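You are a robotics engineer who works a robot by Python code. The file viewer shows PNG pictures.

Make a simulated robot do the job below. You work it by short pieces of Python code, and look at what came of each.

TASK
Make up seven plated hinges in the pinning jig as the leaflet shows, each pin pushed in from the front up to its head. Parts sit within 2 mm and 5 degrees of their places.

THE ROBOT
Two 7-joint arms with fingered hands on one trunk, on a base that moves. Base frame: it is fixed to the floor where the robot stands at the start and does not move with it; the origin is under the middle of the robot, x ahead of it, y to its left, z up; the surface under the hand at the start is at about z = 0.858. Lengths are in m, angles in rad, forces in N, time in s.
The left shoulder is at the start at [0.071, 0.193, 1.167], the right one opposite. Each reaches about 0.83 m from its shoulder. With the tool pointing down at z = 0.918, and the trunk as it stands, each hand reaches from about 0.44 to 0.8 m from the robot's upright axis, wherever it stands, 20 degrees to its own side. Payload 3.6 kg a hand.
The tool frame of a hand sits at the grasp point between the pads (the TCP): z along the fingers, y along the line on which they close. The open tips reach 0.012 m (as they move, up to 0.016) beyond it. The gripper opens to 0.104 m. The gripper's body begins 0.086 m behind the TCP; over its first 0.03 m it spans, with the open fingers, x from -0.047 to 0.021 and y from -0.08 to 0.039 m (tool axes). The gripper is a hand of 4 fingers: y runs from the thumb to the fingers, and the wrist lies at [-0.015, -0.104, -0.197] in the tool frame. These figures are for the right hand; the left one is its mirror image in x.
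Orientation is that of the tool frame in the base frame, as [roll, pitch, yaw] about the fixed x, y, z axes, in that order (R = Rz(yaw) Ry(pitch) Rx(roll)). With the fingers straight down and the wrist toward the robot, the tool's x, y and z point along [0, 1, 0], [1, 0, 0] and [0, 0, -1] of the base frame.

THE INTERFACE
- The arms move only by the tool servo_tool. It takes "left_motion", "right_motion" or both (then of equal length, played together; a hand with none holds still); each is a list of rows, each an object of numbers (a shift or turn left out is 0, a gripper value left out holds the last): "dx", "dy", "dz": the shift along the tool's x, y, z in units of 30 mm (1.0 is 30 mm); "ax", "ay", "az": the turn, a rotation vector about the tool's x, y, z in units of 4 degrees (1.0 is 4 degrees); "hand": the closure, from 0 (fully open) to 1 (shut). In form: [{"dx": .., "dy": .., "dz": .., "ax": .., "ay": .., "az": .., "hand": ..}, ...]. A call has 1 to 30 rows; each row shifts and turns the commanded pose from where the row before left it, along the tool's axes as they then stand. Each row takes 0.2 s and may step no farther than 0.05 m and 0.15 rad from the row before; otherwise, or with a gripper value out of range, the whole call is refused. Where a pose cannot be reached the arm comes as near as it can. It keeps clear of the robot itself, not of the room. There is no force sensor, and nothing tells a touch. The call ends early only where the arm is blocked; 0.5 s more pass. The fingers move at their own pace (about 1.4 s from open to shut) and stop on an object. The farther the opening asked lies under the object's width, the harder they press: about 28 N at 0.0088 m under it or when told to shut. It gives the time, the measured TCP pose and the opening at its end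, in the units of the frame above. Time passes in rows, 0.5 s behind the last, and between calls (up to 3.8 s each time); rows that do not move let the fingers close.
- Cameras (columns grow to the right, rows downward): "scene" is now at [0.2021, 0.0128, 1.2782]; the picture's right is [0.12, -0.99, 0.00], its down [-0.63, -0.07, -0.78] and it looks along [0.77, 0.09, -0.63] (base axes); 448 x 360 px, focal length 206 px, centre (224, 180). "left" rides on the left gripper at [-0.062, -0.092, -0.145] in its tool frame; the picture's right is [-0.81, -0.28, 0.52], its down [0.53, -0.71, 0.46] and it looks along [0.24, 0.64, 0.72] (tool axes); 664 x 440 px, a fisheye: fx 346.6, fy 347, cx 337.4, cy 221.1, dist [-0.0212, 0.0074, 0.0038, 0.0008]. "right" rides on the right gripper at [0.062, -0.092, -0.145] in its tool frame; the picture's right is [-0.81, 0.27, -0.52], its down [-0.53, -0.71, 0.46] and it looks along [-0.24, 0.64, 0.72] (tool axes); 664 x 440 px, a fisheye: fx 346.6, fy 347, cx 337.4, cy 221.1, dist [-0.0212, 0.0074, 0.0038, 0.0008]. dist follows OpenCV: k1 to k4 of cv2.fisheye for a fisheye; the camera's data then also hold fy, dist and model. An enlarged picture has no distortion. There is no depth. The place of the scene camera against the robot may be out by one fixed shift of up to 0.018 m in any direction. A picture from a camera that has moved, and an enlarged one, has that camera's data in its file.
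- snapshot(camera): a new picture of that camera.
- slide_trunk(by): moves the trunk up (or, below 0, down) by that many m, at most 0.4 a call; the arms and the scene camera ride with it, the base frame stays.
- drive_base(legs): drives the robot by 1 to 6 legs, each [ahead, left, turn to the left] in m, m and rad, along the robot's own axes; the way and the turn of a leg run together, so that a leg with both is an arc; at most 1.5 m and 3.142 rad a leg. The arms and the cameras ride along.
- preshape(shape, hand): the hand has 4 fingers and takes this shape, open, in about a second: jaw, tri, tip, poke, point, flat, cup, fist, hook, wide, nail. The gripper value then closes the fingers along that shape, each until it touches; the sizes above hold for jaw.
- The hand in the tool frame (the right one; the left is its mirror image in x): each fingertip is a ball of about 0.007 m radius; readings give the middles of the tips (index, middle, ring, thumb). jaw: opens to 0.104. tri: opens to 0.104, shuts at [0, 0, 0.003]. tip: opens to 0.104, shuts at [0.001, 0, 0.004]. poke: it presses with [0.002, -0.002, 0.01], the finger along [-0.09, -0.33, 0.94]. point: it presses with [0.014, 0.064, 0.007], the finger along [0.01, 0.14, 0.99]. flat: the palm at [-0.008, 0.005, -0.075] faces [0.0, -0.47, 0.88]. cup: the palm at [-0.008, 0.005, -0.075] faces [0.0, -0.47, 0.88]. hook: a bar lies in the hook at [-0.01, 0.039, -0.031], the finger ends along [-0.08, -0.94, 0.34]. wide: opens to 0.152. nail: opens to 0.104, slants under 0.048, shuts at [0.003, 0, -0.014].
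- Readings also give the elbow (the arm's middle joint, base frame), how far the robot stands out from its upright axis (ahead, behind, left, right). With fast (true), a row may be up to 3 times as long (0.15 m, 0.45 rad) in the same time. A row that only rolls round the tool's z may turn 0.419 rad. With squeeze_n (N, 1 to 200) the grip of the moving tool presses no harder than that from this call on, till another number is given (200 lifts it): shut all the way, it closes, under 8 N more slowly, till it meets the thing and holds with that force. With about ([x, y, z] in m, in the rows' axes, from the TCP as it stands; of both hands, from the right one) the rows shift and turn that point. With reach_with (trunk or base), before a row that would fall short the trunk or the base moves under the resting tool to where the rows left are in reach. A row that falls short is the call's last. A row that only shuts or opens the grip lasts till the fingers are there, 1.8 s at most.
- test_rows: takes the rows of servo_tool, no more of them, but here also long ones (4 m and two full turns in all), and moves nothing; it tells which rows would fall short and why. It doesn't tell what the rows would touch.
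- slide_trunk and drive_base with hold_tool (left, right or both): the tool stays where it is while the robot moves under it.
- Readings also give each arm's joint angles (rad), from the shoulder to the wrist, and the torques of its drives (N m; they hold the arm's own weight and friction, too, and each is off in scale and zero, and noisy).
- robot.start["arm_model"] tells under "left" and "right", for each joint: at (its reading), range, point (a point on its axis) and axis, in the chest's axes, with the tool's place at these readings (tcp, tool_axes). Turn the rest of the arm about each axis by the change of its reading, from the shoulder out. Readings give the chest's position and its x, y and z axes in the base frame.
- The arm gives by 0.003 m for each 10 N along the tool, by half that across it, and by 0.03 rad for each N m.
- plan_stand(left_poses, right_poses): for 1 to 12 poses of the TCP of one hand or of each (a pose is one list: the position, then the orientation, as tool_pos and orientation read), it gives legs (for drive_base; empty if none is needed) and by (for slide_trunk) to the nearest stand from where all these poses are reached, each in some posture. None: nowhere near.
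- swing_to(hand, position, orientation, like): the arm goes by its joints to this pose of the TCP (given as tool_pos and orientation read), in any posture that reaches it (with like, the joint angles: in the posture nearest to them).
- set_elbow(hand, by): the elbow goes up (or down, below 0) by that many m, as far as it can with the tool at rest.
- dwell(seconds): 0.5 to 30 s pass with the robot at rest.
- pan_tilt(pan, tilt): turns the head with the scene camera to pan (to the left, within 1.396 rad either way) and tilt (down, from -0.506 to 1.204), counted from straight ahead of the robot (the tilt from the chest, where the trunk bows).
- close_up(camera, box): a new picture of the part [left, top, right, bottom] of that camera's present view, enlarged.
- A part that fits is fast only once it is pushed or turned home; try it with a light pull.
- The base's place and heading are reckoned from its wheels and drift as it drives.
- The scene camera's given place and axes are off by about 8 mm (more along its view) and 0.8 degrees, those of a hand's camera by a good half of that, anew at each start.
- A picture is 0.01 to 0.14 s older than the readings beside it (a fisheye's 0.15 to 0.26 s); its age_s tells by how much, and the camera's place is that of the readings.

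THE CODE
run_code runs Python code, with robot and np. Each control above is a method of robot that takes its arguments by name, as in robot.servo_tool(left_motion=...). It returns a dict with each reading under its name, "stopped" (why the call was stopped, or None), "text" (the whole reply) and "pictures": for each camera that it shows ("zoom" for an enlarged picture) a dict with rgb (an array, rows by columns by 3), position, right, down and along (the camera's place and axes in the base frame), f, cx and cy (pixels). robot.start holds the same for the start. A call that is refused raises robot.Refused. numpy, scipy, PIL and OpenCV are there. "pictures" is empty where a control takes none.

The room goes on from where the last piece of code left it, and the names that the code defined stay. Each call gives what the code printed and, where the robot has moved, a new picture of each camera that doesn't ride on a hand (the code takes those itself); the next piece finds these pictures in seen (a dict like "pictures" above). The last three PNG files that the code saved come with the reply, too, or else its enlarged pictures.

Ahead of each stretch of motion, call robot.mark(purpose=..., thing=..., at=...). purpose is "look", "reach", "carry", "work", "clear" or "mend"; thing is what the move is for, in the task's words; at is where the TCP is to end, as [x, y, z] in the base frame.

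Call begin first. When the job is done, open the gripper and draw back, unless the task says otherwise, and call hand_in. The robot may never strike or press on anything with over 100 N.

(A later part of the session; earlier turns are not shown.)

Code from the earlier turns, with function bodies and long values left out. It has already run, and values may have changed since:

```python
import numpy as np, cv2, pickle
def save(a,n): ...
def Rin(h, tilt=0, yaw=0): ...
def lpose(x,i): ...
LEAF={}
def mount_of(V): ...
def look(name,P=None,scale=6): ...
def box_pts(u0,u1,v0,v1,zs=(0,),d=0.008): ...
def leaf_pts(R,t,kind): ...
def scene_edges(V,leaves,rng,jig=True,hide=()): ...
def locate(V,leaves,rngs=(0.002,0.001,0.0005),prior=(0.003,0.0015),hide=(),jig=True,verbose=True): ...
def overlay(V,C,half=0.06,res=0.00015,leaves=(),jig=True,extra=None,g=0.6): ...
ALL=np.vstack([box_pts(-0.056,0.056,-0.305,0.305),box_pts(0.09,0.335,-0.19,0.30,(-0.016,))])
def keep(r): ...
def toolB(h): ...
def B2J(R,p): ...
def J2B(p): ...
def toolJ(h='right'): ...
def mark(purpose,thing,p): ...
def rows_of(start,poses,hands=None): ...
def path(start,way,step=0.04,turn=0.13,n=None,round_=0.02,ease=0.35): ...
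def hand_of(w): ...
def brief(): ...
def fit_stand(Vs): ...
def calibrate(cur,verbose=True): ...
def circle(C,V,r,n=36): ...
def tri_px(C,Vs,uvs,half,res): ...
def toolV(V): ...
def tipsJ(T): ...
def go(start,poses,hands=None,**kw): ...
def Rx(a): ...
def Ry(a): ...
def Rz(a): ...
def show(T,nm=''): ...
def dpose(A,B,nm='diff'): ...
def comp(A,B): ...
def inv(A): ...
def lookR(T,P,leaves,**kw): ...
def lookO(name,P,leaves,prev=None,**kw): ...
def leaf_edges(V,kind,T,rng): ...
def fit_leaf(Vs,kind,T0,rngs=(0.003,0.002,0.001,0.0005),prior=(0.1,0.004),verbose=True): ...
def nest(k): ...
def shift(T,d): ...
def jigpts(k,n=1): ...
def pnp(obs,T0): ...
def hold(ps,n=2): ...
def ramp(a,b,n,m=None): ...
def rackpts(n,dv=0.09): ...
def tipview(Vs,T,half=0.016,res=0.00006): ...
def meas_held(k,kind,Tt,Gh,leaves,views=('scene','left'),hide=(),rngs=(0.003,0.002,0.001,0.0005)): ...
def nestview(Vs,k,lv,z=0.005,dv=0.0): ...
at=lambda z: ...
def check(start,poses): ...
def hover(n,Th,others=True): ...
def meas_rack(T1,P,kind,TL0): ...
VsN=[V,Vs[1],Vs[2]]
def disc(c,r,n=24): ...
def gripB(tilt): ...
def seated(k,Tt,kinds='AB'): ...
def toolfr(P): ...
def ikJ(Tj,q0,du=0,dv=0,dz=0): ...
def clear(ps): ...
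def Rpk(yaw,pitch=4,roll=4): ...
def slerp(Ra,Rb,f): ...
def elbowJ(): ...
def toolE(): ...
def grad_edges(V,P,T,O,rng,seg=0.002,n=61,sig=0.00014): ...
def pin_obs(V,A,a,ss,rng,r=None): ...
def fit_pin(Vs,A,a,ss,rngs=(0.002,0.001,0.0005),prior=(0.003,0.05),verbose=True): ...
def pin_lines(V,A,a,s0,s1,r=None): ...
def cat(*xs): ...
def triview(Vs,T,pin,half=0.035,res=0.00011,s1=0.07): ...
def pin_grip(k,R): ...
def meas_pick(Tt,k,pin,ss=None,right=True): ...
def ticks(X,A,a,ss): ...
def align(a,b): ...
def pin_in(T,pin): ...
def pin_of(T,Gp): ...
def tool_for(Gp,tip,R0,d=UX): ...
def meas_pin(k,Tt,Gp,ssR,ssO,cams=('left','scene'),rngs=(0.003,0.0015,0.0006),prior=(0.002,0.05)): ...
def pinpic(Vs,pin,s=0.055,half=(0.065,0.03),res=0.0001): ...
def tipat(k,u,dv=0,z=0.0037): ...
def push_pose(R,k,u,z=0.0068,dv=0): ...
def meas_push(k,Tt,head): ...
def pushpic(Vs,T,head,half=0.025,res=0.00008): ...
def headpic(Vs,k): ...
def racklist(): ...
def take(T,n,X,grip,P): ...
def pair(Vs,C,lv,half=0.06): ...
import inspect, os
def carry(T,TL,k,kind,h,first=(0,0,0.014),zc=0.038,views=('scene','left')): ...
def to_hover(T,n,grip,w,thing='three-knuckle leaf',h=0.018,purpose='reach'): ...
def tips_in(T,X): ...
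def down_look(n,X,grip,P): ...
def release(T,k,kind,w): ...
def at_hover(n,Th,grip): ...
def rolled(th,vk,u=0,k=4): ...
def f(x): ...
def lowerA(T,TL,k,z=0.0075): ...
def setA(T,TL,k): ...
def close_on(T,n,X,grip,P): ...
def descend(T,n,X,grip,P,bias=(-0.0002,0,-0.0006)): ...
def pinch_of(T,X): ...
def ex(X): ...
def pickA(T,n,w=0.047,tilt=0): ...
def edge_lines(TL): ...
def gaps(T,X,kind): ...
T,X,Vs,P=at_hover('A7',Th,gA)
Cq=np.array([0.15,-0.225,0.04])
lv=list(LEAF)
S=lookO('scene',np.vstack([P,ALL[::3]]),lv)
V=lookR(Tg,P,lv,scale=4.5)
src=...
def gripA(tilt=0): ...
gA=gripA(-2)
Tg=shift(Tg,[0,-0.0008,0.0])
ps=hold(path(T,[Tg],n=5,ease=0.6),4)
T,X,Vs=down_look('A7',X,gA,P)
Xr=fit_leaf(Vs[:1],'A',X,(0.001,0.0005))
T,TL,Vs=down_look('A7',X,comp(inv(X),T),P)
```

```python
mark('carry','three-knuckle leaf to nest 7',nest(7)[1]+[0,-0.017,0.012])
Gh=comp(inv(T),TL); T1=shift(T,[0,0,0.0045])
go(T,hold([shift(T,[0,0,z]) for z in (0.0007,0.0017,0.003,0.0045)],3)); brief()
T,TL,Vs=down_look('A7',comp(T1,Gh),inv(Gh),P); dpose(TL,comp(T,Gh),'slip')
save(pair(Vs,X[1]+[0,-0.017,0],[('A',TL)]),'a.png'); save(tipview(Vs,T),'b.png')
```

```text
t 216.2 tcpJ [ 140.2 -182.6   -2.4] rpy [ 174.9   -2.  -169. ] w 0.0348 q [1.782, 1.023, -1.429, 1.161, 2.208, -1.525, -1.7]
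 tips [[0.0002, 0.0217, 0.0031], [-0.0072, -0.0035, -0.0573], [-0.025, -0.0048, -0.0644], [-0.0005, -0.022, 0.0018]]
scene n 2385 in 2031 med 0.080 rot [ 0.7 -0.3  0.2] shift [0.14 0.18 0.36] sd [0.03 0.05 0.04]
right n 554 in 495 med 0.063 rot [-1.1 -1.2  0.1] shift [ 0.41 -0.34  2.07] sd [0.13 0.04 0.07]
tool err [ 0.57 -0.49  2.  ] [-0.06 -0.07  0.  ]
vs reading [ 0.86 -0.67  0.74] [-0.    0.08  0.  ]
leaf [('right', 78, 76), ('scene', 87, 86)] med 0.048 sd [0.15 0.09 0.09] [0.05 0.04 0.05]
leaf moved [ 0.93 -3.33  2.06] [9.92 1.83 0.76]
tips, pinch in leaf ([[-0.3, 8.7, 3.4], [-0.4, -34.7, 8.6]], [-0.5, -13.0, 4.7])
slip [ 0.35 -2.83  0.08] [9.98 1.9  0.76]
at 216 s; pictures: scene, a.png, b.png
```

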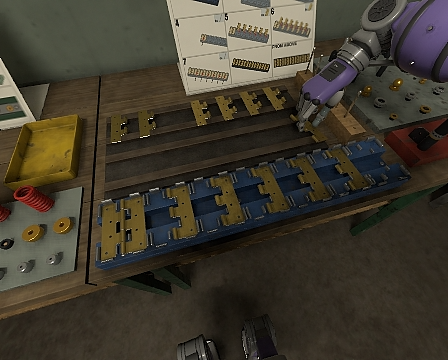

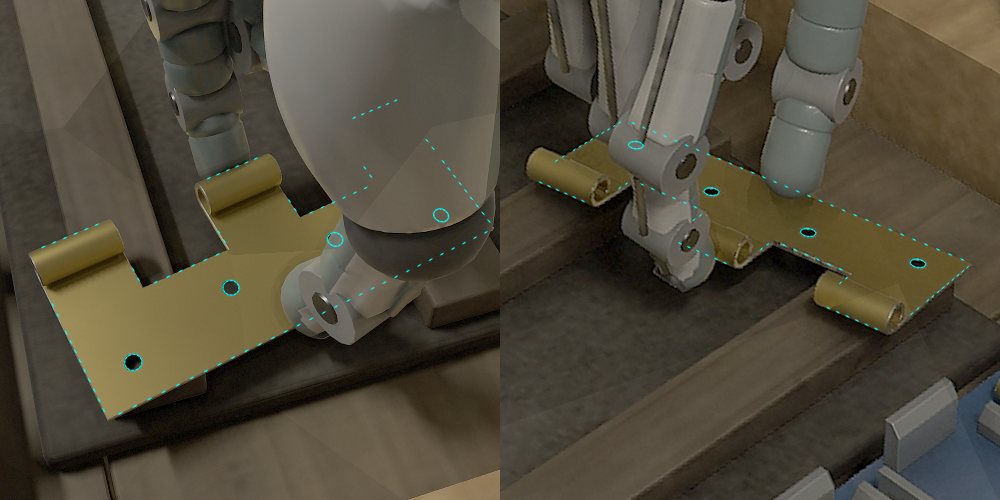

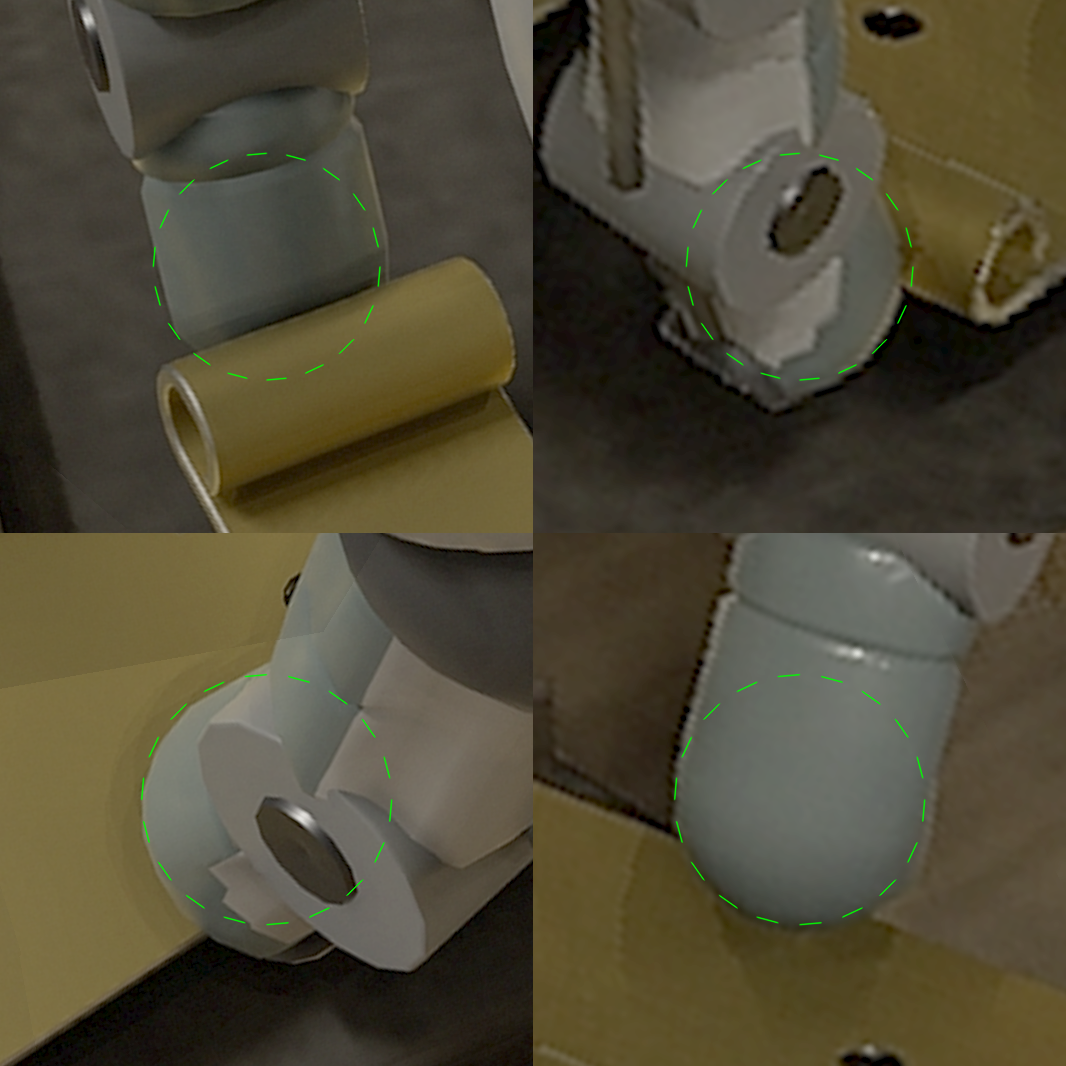

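```python
for d in ('/workdir','/workdir/runs','/workdir/runs/start0',os.getcwd()):
    fs=sorted(os.listdir(d)); print(d,len(fs),fs[:120])
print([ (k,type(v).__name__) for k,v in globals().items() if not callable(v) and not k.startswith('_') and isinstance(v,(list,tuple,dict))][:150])
```

```text
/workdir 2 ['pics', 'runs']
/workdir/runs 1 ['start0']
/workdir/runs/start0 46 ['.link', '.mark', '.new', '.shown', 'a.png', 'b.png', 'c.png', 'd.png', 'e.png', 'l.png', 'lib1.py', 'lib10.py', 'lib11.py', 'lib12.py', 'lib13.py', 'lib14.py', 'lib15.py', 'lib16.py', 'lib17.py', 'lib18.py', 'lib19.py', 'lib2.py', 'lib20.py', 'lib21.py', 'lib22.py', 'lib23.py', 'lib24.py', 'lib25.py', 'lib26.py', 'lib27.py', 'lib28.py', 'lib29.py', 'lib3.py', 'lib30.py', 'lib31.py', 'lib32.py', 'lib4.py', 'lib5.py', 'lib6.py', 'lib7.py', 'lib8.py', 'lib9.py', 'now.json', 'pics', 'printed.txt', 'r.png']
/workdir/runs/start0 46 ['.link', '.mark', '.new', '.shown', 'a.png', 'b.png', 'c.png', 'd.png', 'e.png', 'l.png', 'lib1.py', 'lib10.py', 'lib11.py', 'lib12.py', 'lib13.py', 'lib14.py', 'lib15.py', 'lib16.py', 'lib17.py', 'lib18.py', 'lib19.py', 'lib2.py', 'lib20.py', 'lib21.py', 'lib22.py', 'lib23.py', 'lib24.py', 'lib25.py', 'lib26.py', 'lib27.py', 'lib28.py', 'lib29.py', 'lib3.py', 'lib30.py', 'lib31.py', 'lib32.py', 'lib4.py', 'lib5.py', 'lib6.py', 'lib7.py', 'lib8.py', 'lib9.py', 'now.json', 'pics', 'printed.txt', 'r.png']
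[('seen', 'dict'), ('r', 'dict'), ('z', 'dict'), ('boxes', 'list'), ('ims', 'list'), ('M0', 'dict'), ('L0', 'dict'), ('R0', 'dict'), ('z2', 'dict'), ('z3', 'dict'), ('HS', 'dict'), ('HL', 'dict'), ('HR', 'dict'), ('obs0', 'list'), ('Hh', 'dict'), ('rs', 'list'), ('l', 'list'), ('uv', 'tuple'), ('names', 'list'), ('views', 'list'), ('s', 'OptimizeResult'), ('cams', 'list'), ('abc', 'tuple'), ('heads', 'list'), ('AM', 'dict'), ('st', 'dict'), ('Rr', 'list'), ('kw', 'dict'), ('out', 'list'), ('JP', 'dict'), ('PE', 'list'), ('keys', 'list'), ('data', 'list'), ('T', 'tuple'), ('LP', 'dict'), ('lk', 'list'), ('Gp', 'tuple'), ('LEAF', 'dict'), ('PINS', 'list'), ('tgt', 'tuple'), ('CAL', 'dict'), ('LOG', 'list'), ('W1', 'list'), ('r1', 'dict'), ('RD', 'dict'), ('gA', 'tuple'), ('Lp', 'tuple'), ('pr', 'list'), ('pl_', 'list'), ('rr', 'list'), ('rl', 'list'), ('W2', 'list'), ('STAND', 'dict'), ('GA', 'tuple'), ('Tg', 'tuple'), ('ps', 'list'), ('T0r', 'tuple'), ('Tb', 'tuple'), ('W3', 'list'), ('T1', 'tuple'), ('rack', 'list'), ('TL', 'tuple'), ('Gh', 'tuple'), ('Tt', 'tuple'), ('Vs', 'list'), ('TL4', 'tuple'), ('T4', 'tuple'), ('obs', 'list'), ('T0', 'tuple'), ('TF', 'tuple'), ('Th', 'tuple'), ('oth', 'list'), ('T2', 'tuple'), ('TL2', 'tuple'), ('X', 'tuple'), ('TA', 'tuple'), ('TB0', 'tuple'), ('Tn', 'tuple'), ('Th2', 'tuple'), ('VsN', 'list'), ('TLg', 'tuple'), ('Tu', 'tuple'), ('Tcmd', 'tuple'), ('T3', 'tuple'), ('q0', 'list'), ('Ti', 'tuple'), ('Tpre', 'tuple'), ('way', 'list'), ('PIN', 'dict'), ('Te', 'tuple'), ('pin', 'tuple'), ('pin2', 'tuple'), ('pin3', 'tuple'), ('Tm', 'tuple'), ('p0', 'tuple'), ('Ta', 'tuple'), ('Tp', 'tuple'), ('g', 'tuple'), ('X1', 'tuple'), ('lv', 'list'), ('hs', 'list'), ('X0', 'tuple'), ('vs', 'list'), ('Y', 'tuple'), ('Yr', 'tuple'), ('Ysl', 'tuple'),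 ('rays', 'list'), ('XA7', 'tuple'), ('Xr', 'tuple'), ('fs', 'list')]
at 216 s; pictures: none, as the robot has not moved
```

```python
print([(V.name,(V.t*1000).round(0)) for V in VsN]); Tq=toolV(VsN[0]); show(Tq); 
rd=getattr(VsN[0],'rd',{}); print(rd.get('right_fingertips'),rd.get('right_grip_width'),rd.get('time_s'))
tp=np.array(rd['right_fingertips'])@Tq[0].T+Tq[1]; print(tp*1000)
Cq=tp[[0,3]].mean(0)
save(np.hstack([overlay(V,Cq,0.033,0.0001,jig=False,extra=cat(*[circle(c,V,r) for c,r in zip(tp[[0,3]],(0.0068,0.0075))])) for V in VsN])[:,:2000],'a.png')
```

```text
[('right', array([216.,  50., 154.])), ('scene', array([-174.,  124.,  355.])), ('left', array([-118.,  595.,  193.]))]
 [281.39 139.22   7.17] [ 179.98    0.42 -179.82]
None None None
Traceback (most recent call last):
  File "code137", line 4, in <module>
    tp=np.array(rd['right_fingertips'])@Tq[0].T+Tq[1]; print(tp*1000)
                ~~^^^^^^^^^^^^^^^^^^^^
KeyError: 'right_fingertips'
at 216 s; pictures: none, as the robot has not moved
```

```python
Cq=Tq[1]+[0,0,-0.003]
save(np.hstack([overlay(V,Cq,0.04,0.00012,jig=False) for V in VsN])[:,:2000],'a.png')
for nm in ('V3','V3b','V4','V2','V0'):
    V=globals()[nm]; show(toolV(V),nm); print(getattr(V,'rd',{}).get('right_fingertips'))
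print(robot.start.keys())
```

```text
V3 [146.57 262.51  -8.79] [ 176.82    0.24 -179.4 ]
[[-0.0006, 0.0332, 0.0041], [-0.0081, -0.0045, -0.0472], [-0.0244, -0.007, -0.0546], [-0.0001, -0.0343, 0.0031]]
V3b [146.41 262.62 -11.34] [ 176.79    0.22 -179.37]
[[-0.0006, 0.0332, 0.0041], [-0.0081, -0.0045, -0.0472], [-0.0244, -0.007, -0.0546], [-0.0001, -0.0343, 0.0031]]
V4 [146.23 261.31  -8.67] [ 176.71   -0.14 -179.39]
[[-0.0007, 0.0249, 0.0046], [-0.0093, -0.004, -0.0522], [-0.0248, -0.0067, -0.0598], [0.0004, -0.0252, 0.003]]
V2 [   5.41 -272.07  302.35] [179.92   0.06 103.12]
None
V0 [-105.22  -84.53  242.34] [169.99 -34.74  99.14]
None
dict_keys(['stopped', 'text', 'time_s', 'left_tool_pos', 'left_orientation', 'left_grip_width', 'left_shape', 'left_fingertips', 'left_joint angles', 'left_joint torques', 'left_elbow', 'right_tool_pos', 'right_orientation', 'right_grip_width', 'right_shape', 'right_fingertips', 'right_joint angles', 'right_joint torques', 'right_elbow', 'trunk travel left (down, up)', 'robot x, y, heading', 'stands out', 'chest position', 'chest axes', 'head pan, tilt', 'pictures', 'arm_model'])
at 216 s; pictures: a.png
```

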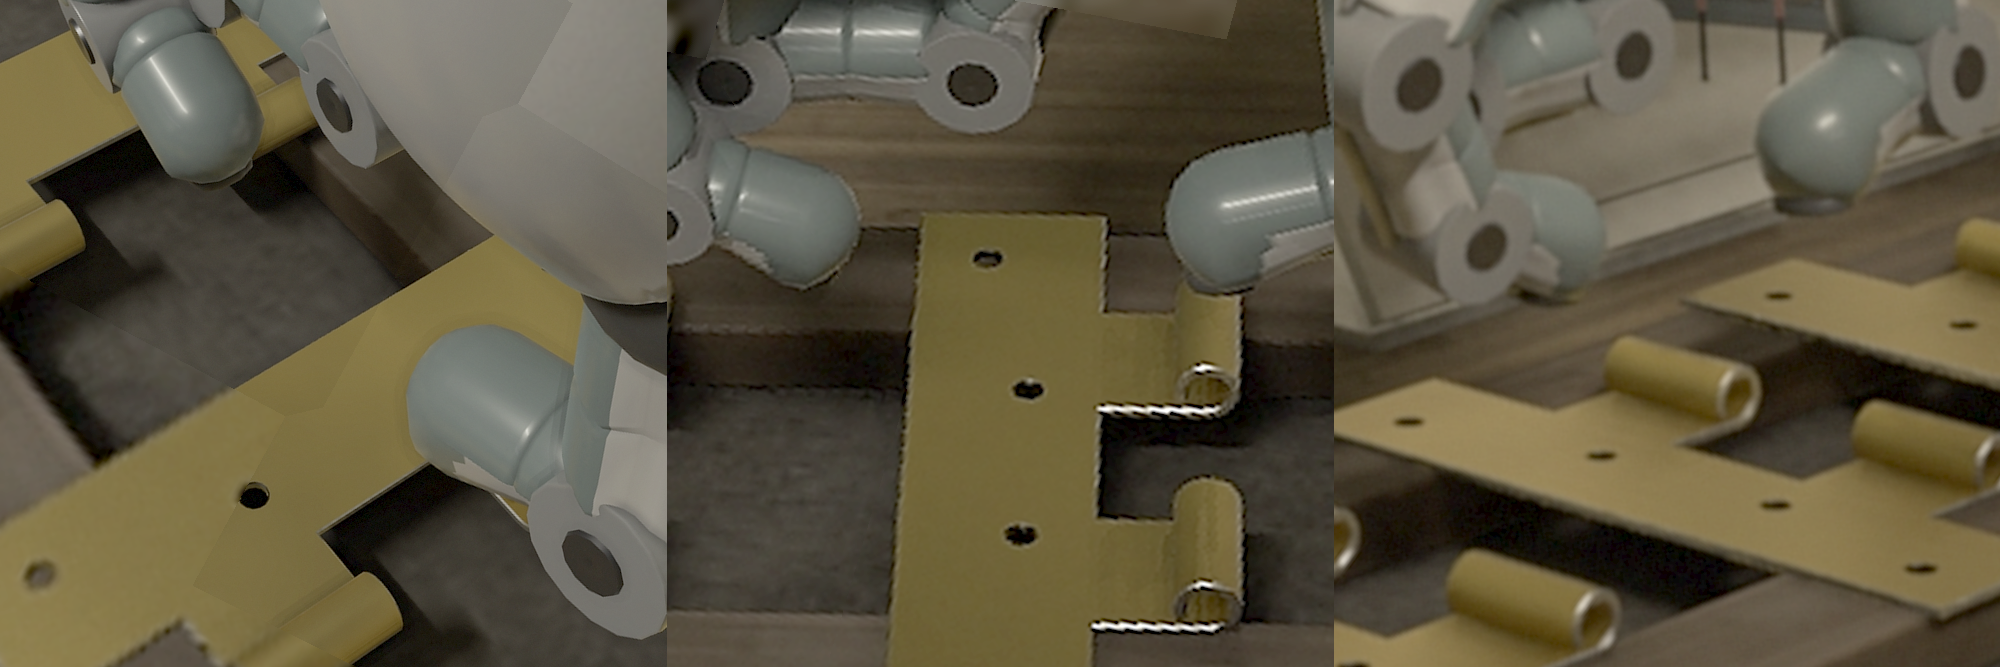

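```python
mark('mend','three-knuckle leaf that slipped',T[1]-[0,0,0.007])
T1=shift(T,[0,-0.0025,0.0])
go(T,hold(path(T,[T1],n=4,ease=0.3),4),[hand_of(w) for w in (0.036,0.041,0.046,0.049)]+[None]*4,squeeze_n=200); brief()
src='''
def gripA(tilt=0):
    R=Rx(5.3)@Rin('right',tilt); return R,np.array([-0.0001,-0.0169,0.002])-R@[0,0,0.0037]
def nominal(T,X,kind):
    t=(np.array([[0,0.0255,0.0041],[0,-0.027,0.0031]] if kind=='A' else [[0,0.017,0.0041],[0,-0.0185,0.0031]])@T[0].T+T[1]-X[1])@X[0]*1000
    return t[:,2].round(2)
'''
open('/workdir/runs/start0/lib33.py','w').write(src); exec(src); gA=gripA(-2)
lv=list(LEAF); S=lookO('scene',np.vstack([P,ALL[::3]]),lv); V=lookR(T1,P,lv,scale=4.5); T=toolV(V); Vs=[V,S]
X=fit_leaf(Vs,'A',shift(X,[0.001,-0.004,0]),(0.005,0.004,0.003,0.002,0.001,0.0005)); show(X,'leaf'); dpose(T,comp(X,gA),'tool vs grip'); print(tips_in(T,X),gaps(T,X,'A'))
save(pair(Vs,X[1]+[0,-0.017,0],[('A',X)]),'a.png')
```

```text
t 219.0 tcpJ [ 140.2 -185.8   -3.6] rpy [ 174.8   -2.1 -169. ] w 0.0486 q [1.778, 1.021, -1.429, 1.147, 2.208, -1.531, -1.709]
 tips [[-0.0003, 0.031, 0.0029], [-0.0089, -0.0028, -0.0479], [-0.025, -0.0071, -0.0557], [-0.0001, -0.0321, 0.0033]]
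scene n 2388 in 2019 med 0.079 rot [ 0.6 -0.3  0.1] shift [0.1  0.24 0.31] sd [0.03 0.05 0.04]
right n 511 in 465 med 0.059 rot [1.1 1.2 0.1] shift [ 0.37 -0.38 -1.73] sd [0.15 0.05 0.08]
leaf [('right', 93, 91), ('scene', 92, 88)] med 0.058 sd [0.16 0.09 0.08] [0.04 0.04 0.05]
leaf [ 138.34 -168.55  -16.11] [ 0.19  0.03 11.76]
tool vs grip [-0.85 -0.08  5.28] [-0.35  0.03 -0.94]
([[-0.1, 14.0, 10.7], [-1.4, -48.8, 4.9]], [-1.0, -16.8, 7.3]) [3.4 4. ]
at 219 s; pictures: scene, a.png
```

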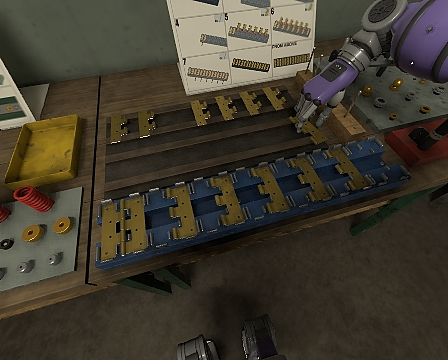

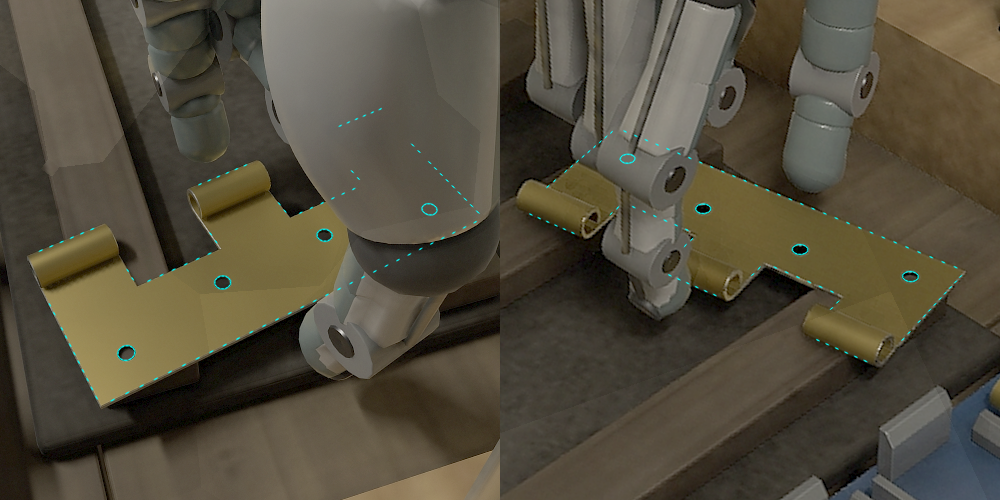

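```python
Tg=comp(X,gA); Tg=shift(Tg,[-0.0002,0,-0.0002])
go(T,hold(path(T,[Tg],n=3,ease=0.6),4)); brief()
T,X,Vs=down_look('A7',X,gA,P); print('gaps',gaps(T,X,'A'),'nominal',nominal(T,X,'A'))
Xr=fit_leaf(Vs[:1],'A',X,(0.001,0.0005)); print('right camera alone',nominal(T,Xr,'A'))
save(pair(Vs,X[1]+[0,-0.017,0],[('A',X)]),'a.png')
```

```text
t 220.5 tcpJ [ 140.5 -186.1   -9.4] rpy [ 174.3   -1.9 -168. ] w 0.0486 q [1.766, 1.007, -1.426, 1.126, 2.211, -1.536, -1.738]
 tips [[-0.0003, 0.031, 0.0029], [-0.0089, -0.0028, -0.0479], [-0.025, -0.0071, -0.0557], [-0.0001, -0.0321, 0.0033]]
scene n 2386 in 2021 med 0.078 rot [ 0.6 -0.3  0.2] shift [0.1  0.24 0.31] sd [0.03 0.05 0.04]
right n 598 in 530 med 0.060 rot [ 2.7 -1.3  0.4] shift [-0.51  0.46 -0.83] sd [0.11 0.04 0.06]
tool err [-0.37  0.85 -0.48] [ 0.16 -0.08  0.02]
vs reading [1.14 1.04 0.35] [-0.07  0.03 -0.03]
leaf [('right', 91, 89), ('scene', 91, 89)] med 0.060 sd [0.15 0.09 0.09] [0.04 0.04 0.05]
leaf moved [-0.01  0.03 -0.04] [-0.09 -0.02  0.01]
tips, pinch in leaf ([[0.0, 14.8, 5.3], [-0.1, -48.0, -1.2]], [-0.3, -16.0, 1.5])
gaps [4.1 3.2] nominal [ 3.59 -0.47]
leaf [('right', 91, 89)] med 0.068 sd [0.46 0.39 0.3 ] [0.07 0.29 0.36]
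right camera alone [ 3.6  -0.46]
at 221 s; pictures: scene, a.png
```

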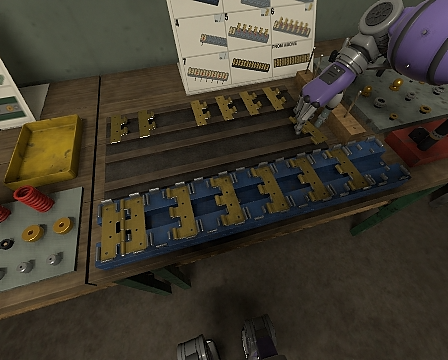

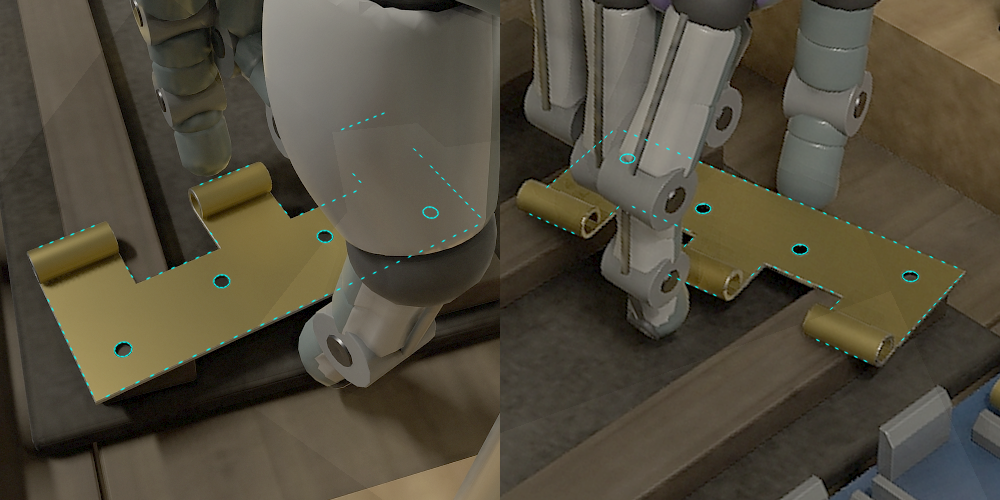

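```python
Tg=shift(T,[0.0003,-0.0011,0.00055])
go(T,[Tg]*5); brief()
T,X,Vs=down_look('A7',X,gA,P); print('gaps',gaps(T,X,'A'),'nominal',nominal(T,X,'A'))
Xr=fit_leaf(Vs[:1],'A',X,(0.001,0.0005)); print('right camera alone',nominal(T,Xr,'A'))
save(pair(Vs,X[1]+[0,-0.017,0],[('A',X)]),'a.png')
```

```text
t 221.6 tcpJ [ 140.7 -186.    -8.5] rpy [ 174.3   -1.8 -168. ] w 0.0486 q [1.768, 1.005, -1.424, 1.119, 2.21, -1.543, -1.74]
 tips [[-0.0003, 0.031, 0.0029], [-0.0089, -0.0028, -0.0479], [-0.025, -0.0071, -0.0557], [-0.0001, -0.0321, 0.0033]]
scene n 2380 in 2014 med 0.078 rot [ 0.6 -0.3  0.2] shift [0.1  0.26 0.32] sd [0.03 0.05 0.04]
right n 600 in 530 med 0.062 rot [ 3.9 -0.6  0.7] shift [ 0.43 -1.    0.17] sd [0.12 0.04 0.06]
tool err [ 0.43 -0.43  0.63] [ 0.22 -0.03  0.04]
vs reading [ 1.73 -0.25  0.54] [-0.11  0.16 -0.01]
leaf [('right', 92, 89), ('scene', 92, 85)] med 0.059 sd [0.16 0.09 0.09] [0.04 0.04 0.05]
leaf moved [ 0.06 -0.01 -0.  ] [ 0.04  0.02 -0.02]
tips, pinch in leaf ([[0.5, 13.4, 6.4], [0.3, -49.4, -0.0]], [0.2, -17.4, 2.6])
gaps [2.8 4.6] nominal [4.68 0.67]
leaf [('right', 92, 87)] med 0.063 sd [0.46 0.39 0.3 ] [0.07 0.29 0.36]
right camera alone [4.69 0.57]
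at 222 s; pictures: scene, a.png
```

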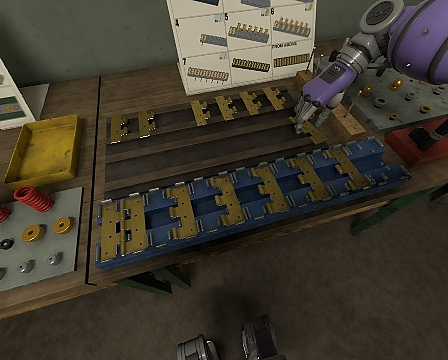

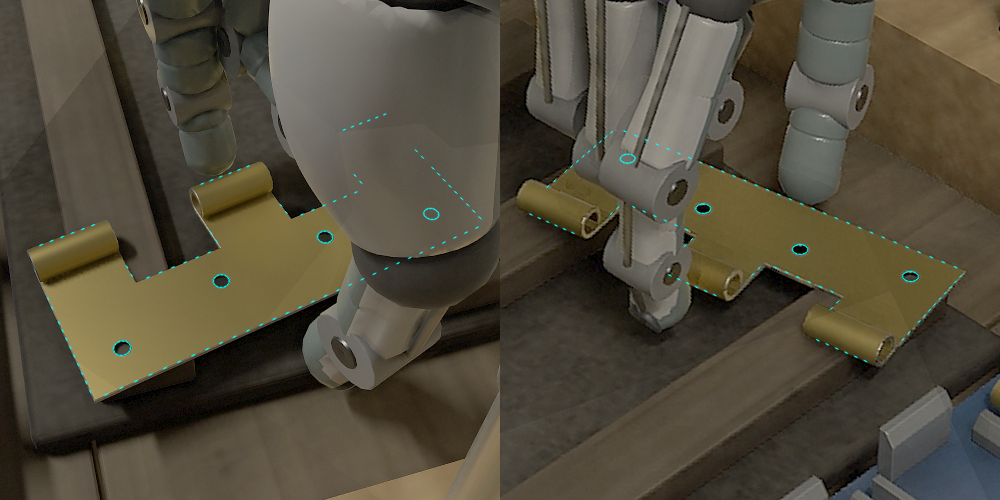

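```python
Tg=shift(T,[0,0.0001,-0.0003])
go(T,[Tg]*4); brief()
T,X,Vs=down_look('A7',X,gA,P); nm=nominal(T,X,'A'); print('gaps',gaps(T,X,'A'),'nominal',nm)
TL=X
if -0.1<nm[1]<0.35:
    go(T,[T]*8,[1.0]+[None]*7,squeeze_n=5); brief()
    T,TL,Vs=down_look('A7',X,comp(inv(X),T),P); print('closed; nominal',nominal(T,TL,'A'))
save(pair(Vs,X[1]+[0,-0.017,0],[('A',TL)]),'a.png')
```

```text
t 222.5 tcpJ [ 140.7 -186.    -8.5] rpy [ 174.3   -1.9 -168. ] w 0.0486 q [1.768, 1.005, -1.424, 1.119, 2.21, -1.543, -1.74]
 tips [[-0.0003, 0.031, 0.0029], [-0.0089, -0.0028, -0.0479], [-0.025, -0.0071, -0.0557], [-0.0001, -0.0321, 0.0033]]
scene n 2379 in 2010 med 0.076 rot [ 0.6 -0.3  0.1] shift [0.1  0.25 0.31] sd [0.03 0.05 0.04]
right n 595 in 531 med 0.058 rot [ 3.5 -1.1  0.6] shift [ 0.24 -0.95  0.16] sd [0.12 0.04 0.06]
tool err [ 0.32 -0.43  0.6 ] [ 0.2  -0.06  0.04]
vs reading [ 1.68 -0.27  0.49] [-0.08  0.04 -0.04]
leaf [('right', 92, 91), ('scene', 91, 86)] med 0.062 sd [0.16 0.09 0.09] [0.04 0.04 0.05]
leaf moved [-0.01 -0.01 -0.01] [-0.02  0.    0.01]
tips, pinch in leaf ([[0.5, 13.4, 6.4], [0.3, -49.4, -0.1]], [0.1, -17.4, 2.6])
gaps [2.8 4.6] nominal [4.65 0.61]
at 223 s; pictures: scene, a.png
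```

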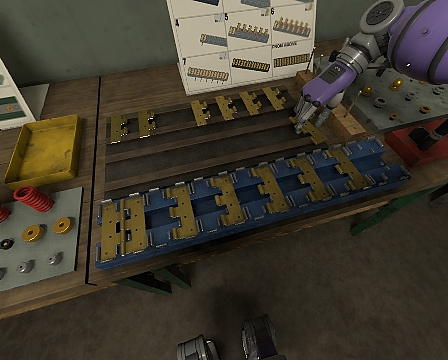

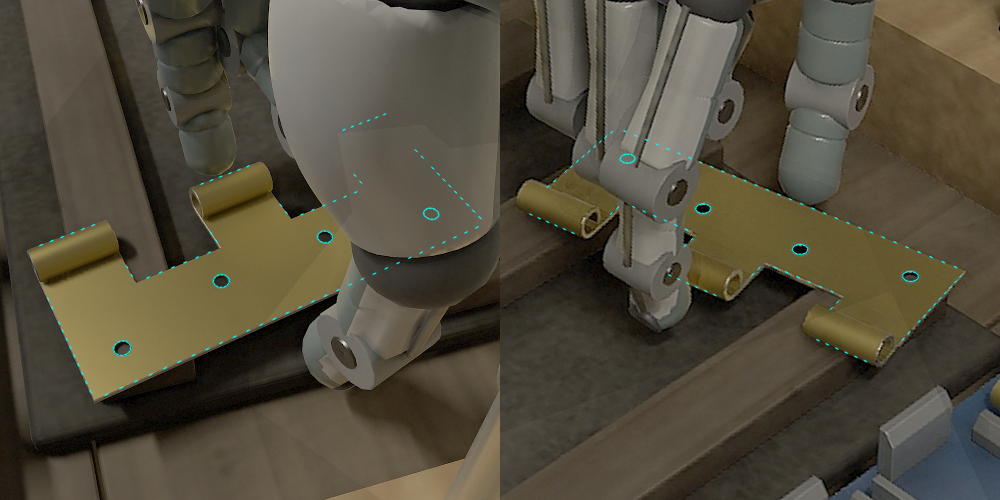

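```python
Tg=shift(T,[-0.0001,0.0002,-0.00035])
go(T,[Tg]*4); brief()
T,X,Vs=down_look('A7',X,gA,P); nm=nominal(T,X,'A'); print('gaps',gaps(T,X,'A'),'nominal',nm)
TL=X
if -0.15<nm[1]<0.35:
    go(T,[T]*8,[1.0]+[None]*7,squeeze_n=5); brief()
    T,TL,Vs=down_look('A7',X,comp(inv(X),T),P); print('closed; nominal',nominal(T,TL,'A'))
save(pair(Vs,X[1]+[0,-0.017,0],[('A',TL)]),'a.png')
```

```text
t 223.4 tcpJ [ 142.6 -186.9   -9.1] rpy [ 174.3   -1.9 -168. ] w 0.0486 q [1.766, 1.005, -1.424, 1.117, 2.21, -1.541, -1.742]
 tips [[-0.0003, 0.031, 0.0029], [-0.0089, -0.0028, -0.0479], [-0.025, -0.0071, -0.0557], [-0.0001, -0.0321, 0.0033]]
scene n 2386 in 2015 med 0.078 rot [ 0.6 -0.3  0.2] shift [0.1  0.24 0.32] sd [0.03 0.05 0.04]
right n 595 in 531 med 0.063 rot [ 3.7 -0.8  0.9] shift [ 0.37 -0.95 -0.87] sd [0.12 0.04 0.06]
tool err [ 0.38 -0.4  -0.42] [ 0.21 -0.05  0.05]
vs reading [-0.11  0.57  0.07] [-0.09  0.05 -0.01]
leaf [('right', 90, 90), ('scene', 95, 88)] med 0.061 sd [0.15 0.09 0.09] [0.04 0.04 0.05]
leaf moved [ 0.02  0.01 -0.  ] [-0.   -0.01 -0.  ]
tips, pinch in leaf ([[0.5, 13.4, 5.3], [0.3, -49.4, -1.1]], [0.2, -17.4, 1.6])
gaps [2.8 4.6] nominal [ 3.63 -0.41]
at 223 s; pictures: scene, a.png
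```

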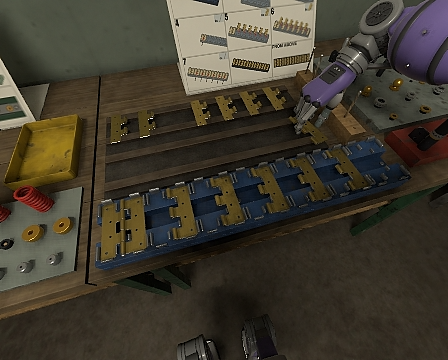

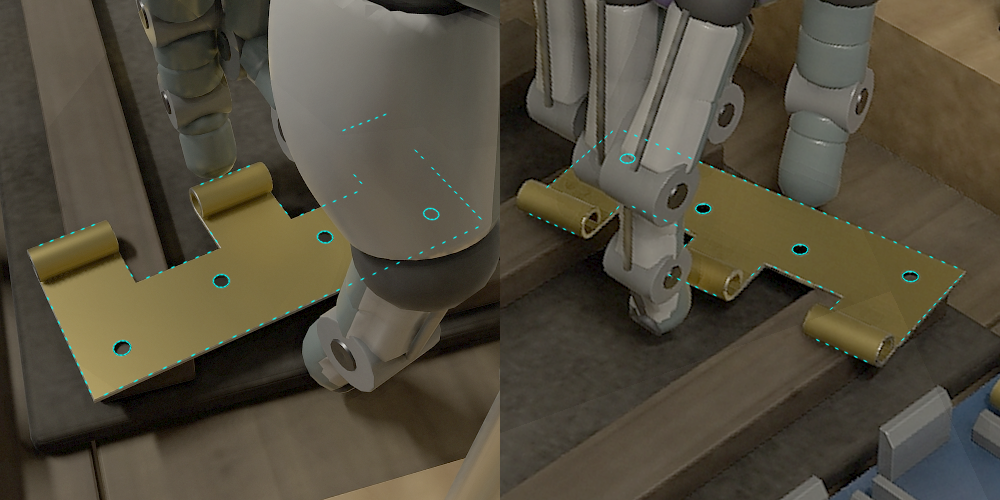

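```python
go(T,[shift(T,[0,0.0001,-0.00022])]*9,[None,1.0]+[None]*7,squeeze_n=5); brief()
T,TL,Vs=down_look('A7',X,comp(inv(X),T),P); print('closed; nominal',nominal(T,TL,'A'))
save(pair(Vs,X[1]+[0,-0.017,0],[('A',TL)]),'a.png'); save(tipview(Vs,T),'b.png')
```

```text
t 225.9 tcpJ [ 142.6 -186.9   -9.1] rpy [ 174.4   -2.  -168.2] w 0.0394 q [1.766, 1.005, -1.424, 1.117, 2.21, -1.541, -1.742]
 tips [[0.0, 0.0247, 0.0041], [-0.0093, -0.0026, -0.0573], [-0.0243, -0.0045, -0.0639], [0.0005, -0.0271, 0.0033]]
scene n 2377 in 2013 med 0.076 rot [ 0.6 -0.3  0.2] shift [0.1  0.25 0.31] sd [0.03 0.05 0.04]
right n 582 in 528 med 0.056 rot [-0.2 -0.  -0.1] shift [-0.03  0.02  0.02] sd [0.12 0.04 0.06]
tool err [-0.01 -0.01  0.  ] [-0.01 -0.   -0.01]
vs reading [-0.11  0.56  0.07] [-0.02 -0.05  0.15]
leaf [('right', 90, 81), ('scene', 85, 82)] med 0.062 sd [0.16 0.09 0.09] [0.04 0.04 0.05]
leaf moved [ 0.18 -0.8   0.17] [0.33 0.08 0.12]
tips, pinch in leaf ([[0.1, 8.1, 3.3], [-0.4, -43.6, -0.5]], [0.1, -16.6, 1.5])
closed; nominal [ 3.4  -0.32]
at 226 s; pictures: scene, a.png, b.png
```

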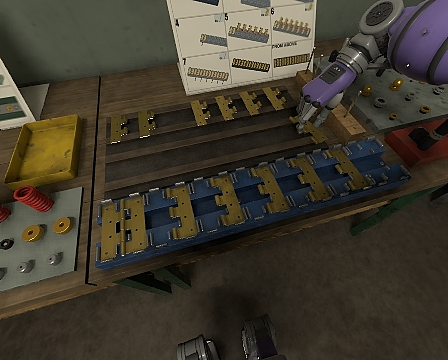

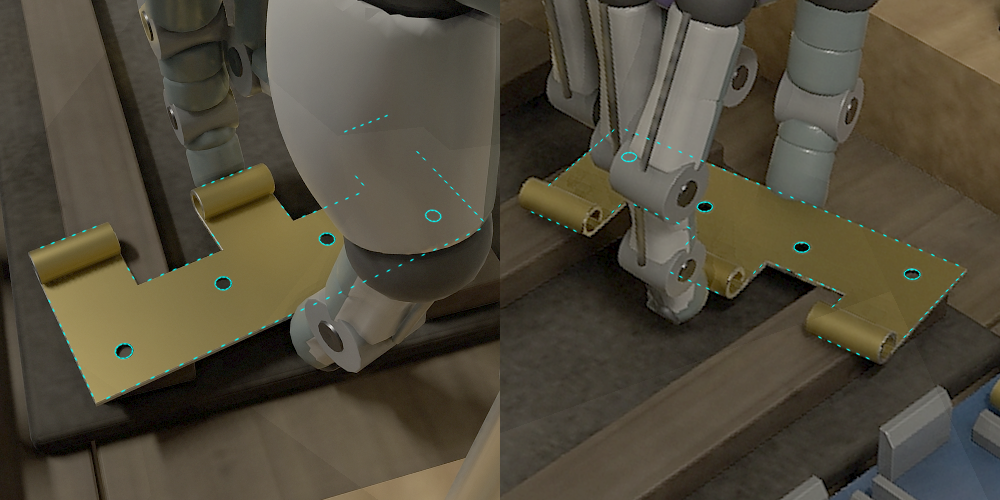

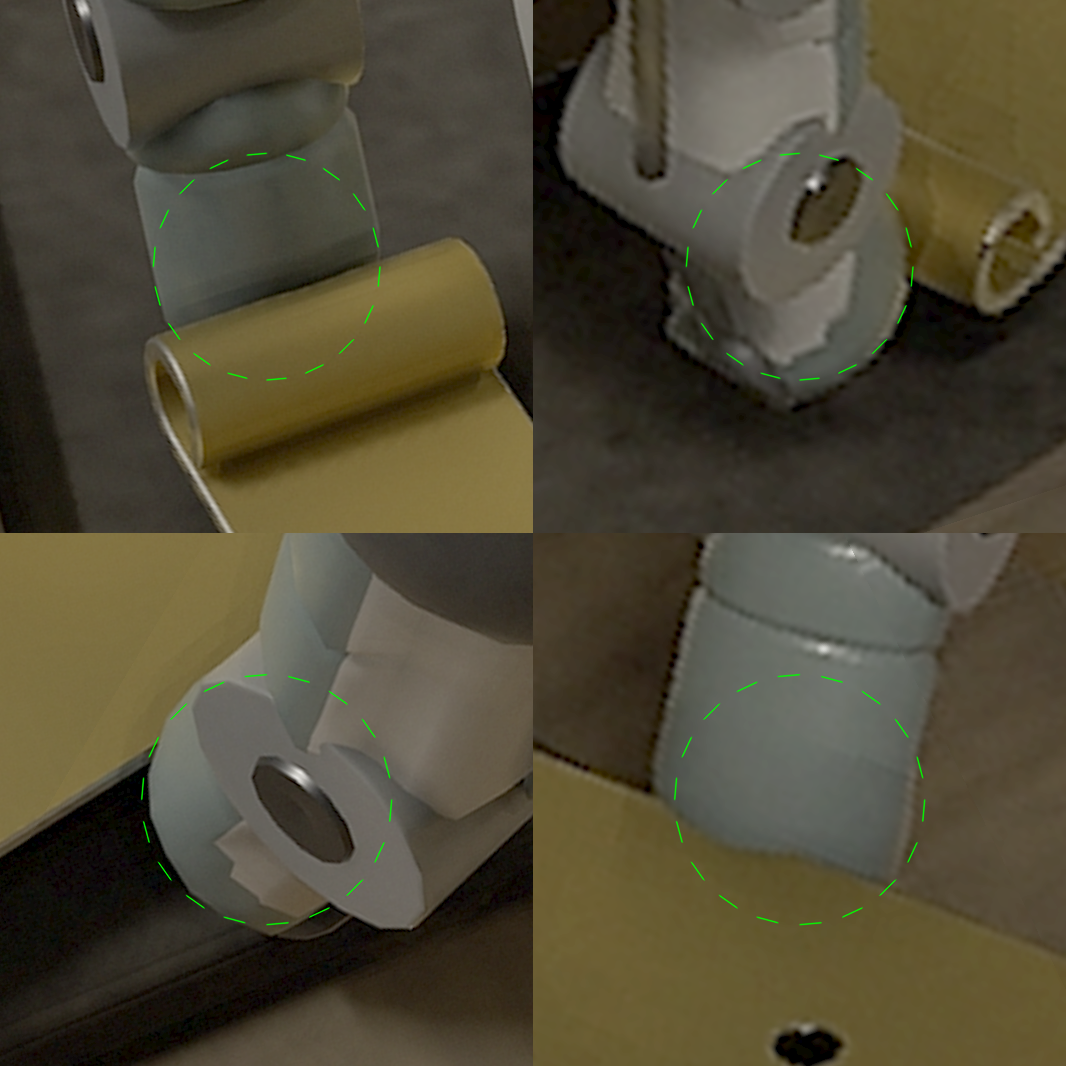

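```python
mark('carry','three-knuckle leaf to nest 7',nest(7)[1]+[0,-0.017,0.012])
Gh=comp(inv(T),TL); T1=shift(T,[0,0,0.004])
go(T,hold([shift(T,[0,0,z]) for z in (0.001,0.0025,0.004)],3)); brief()
T,TL,Vs=down_look('A7',comp(T1,Gh),inv(Gh),P); dpose(TL,comp(T,Gh),'slip'); print('nominal',nominal(T,TL,'A'))
save(pair(Vs,X[1]+[0,-0.017,0],[('A',TL)]),'a.png'); save(tipview(Vs,T),'b.png')
```

```text
t 227.2 tcpJ [ 140.6 -184.9   -7. ] rpy [ 174.2   -1.8 -168.1] w 0.0393 q [1.777, 1.007, -1.449, 1.119, 2.224, -1.534, -1.745]
 tips [[0.0, 0.0247, 0.0041], [-0.0093, -0.0026, -0.0573], [-0.0243, -0.0045, -0.0639], [0.0005, -0.0271, 0.0033]]
scene n 2396 in 2024 med 0.078 rot [ 0.5 -0.3  0.2] shift [0.17 0.25 0.29] sd [0.04 0.05 0.04]
right n 557 in 502 med 0.060 rot [ 0.1 -0.3 -0. ] shift [-0.81  0.07 -0.91] sd [0.13 0.04 0.07]
tool err [-0.77  0.08 -0.88] [ 0.01 -0.02 -0.  ]
vs reading [ 1.1  -1.28  1.08] [-0.22  0.07  0.1 ]
leaf [('right', 89, 87), ('scene', 90, 85)] med 0.059 sd [0.15 0.09 0.08] [0.04 0.04 0.04]
leaf moved [-0.72  0.15 -0.96] [ 0.8  -0.59  0.32]
tips, pinch in leaf ([[0.2, 8.1, 3.3], [-0.7, -43.6, 0.1]], [-0.0, -16.6, 1.8])
slip [ 0.05  0.06 -0.08] [ 0.8  -0.57  0.32]
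nominal [3.38 0.27]
at 227 s; pictures: scene, a.png, b.png
```

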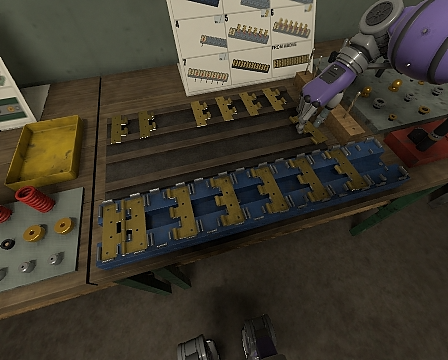

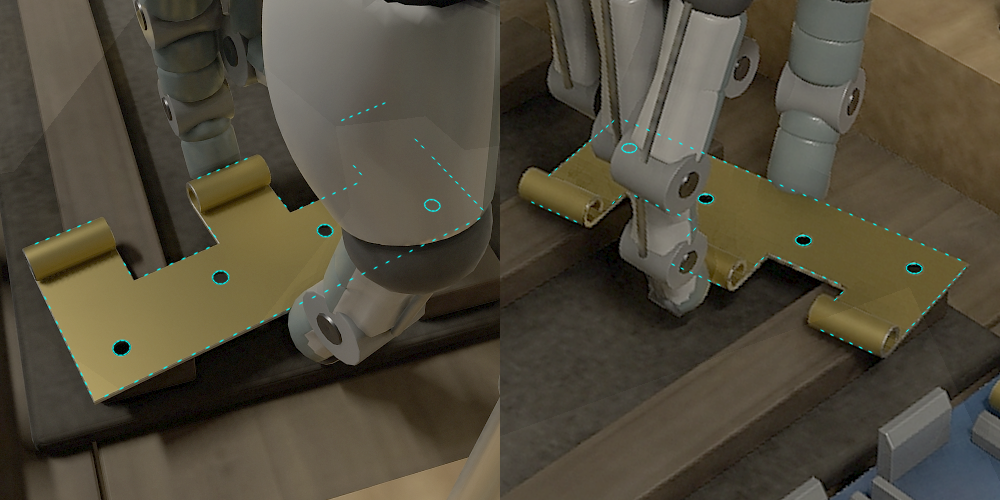

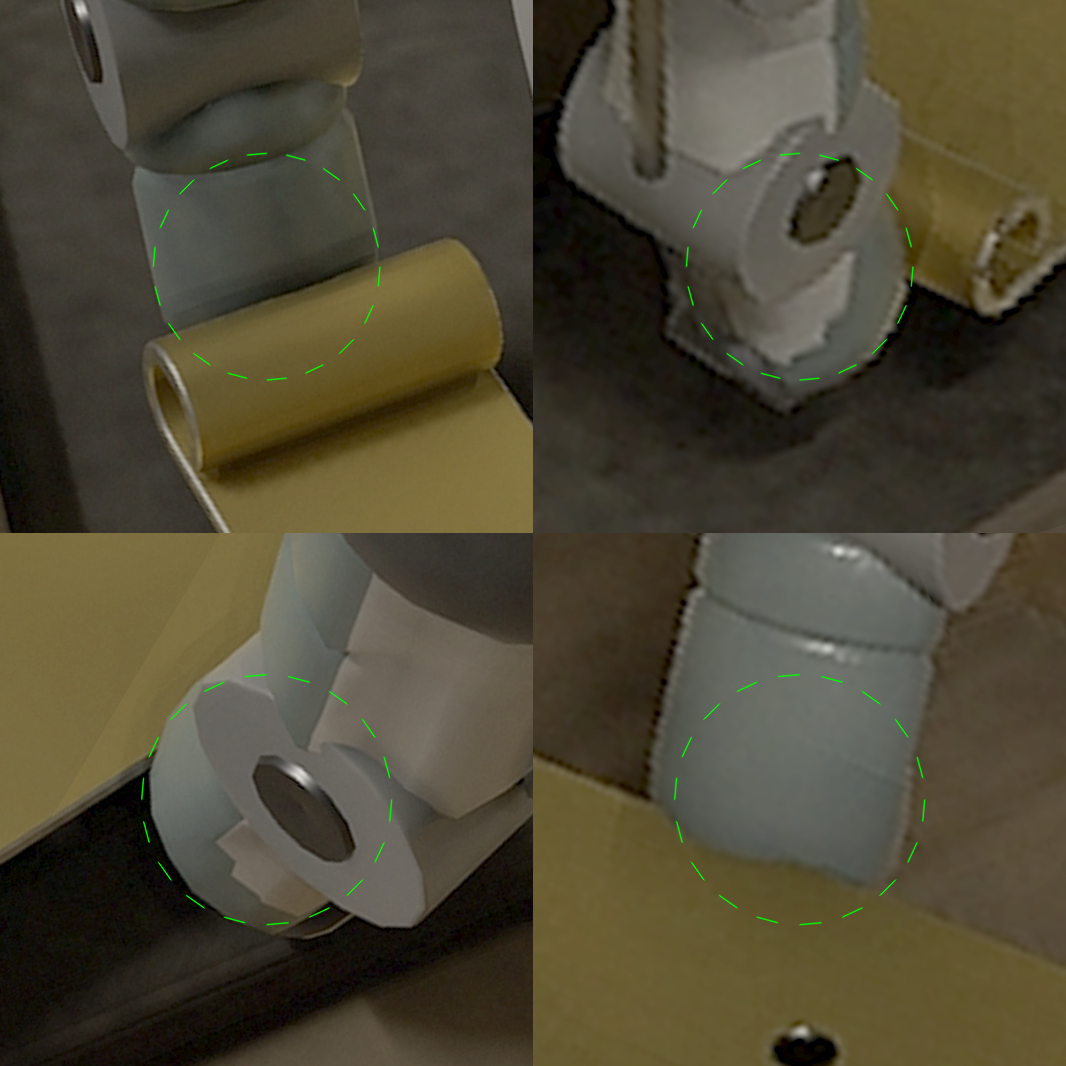

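```python
Gh=comp(inv(T),TL); T1=shift(T,[0,0,0.012])
go(T,hold(path(T,[T1],n=3,ease=0.7),3)); brief()
T,TL,Vs=down_look('A7',comp(T1,Gh),inv(Gh),P); dpose(TL,comp(T,Gh),'slip'); print('nominal',nominal(T,TL,'A'))
save(pair(Vs,TL[1]+[0,-0.017,0],[('A',TL)]),'a.png')
```

```text
t 228.5 tcpJ [ 140.4 -186.6    6. ] rpy [ 174.4   -1.8 -168. ] w 0.0393 q [1.794, 1.016, -1.438, 1.134, 2.22, -1.552, -1.723]
 tips [[0.0, 0.0247, 0.0041], [-0.0093, -0.0026, -0.0573], [-0.0243, -0.0045, -0.0639], [0.0005, -0.0271, 0.0033]]
scene n 2400 in 2023 med 0.078 rot [ 0.5 -0.4  0.2] shift [0.13 0.23 0.31] sd [0.04 0.05 0.04]
right n 591 in 522 med 0.060 rot [-0.3 -0.2 -0.4] shift [0.05 0.01 0.76] sd [0.13 0.04 0.07]
tool err [ 0.11 -0.05  0.73] [-0.02 -0.01 -0.02]
vs reading [1.44 0.38 0.77] [-0.02  0.16  0.01]
leaf [('right', 90, 79), ('scene', 94, 89)] med 0.071 sd [0.16 0.09 0.08] [0.04 0.04 0.05]
leaf moved [0.05 0.   0.52] [-0.1   0.04  0.05]
tips, pinch in leaf ([[0.2, 8.0, 3.5], [-0.7, -43.7, 0.2]], [0.0, -16.6, 2.0])
slip [-0.07  0.05 -0.2 ] [-0.08  0.05  0.07]
nominal [3.59 0.41]
at 229 s; pictures: scene, a.png
```

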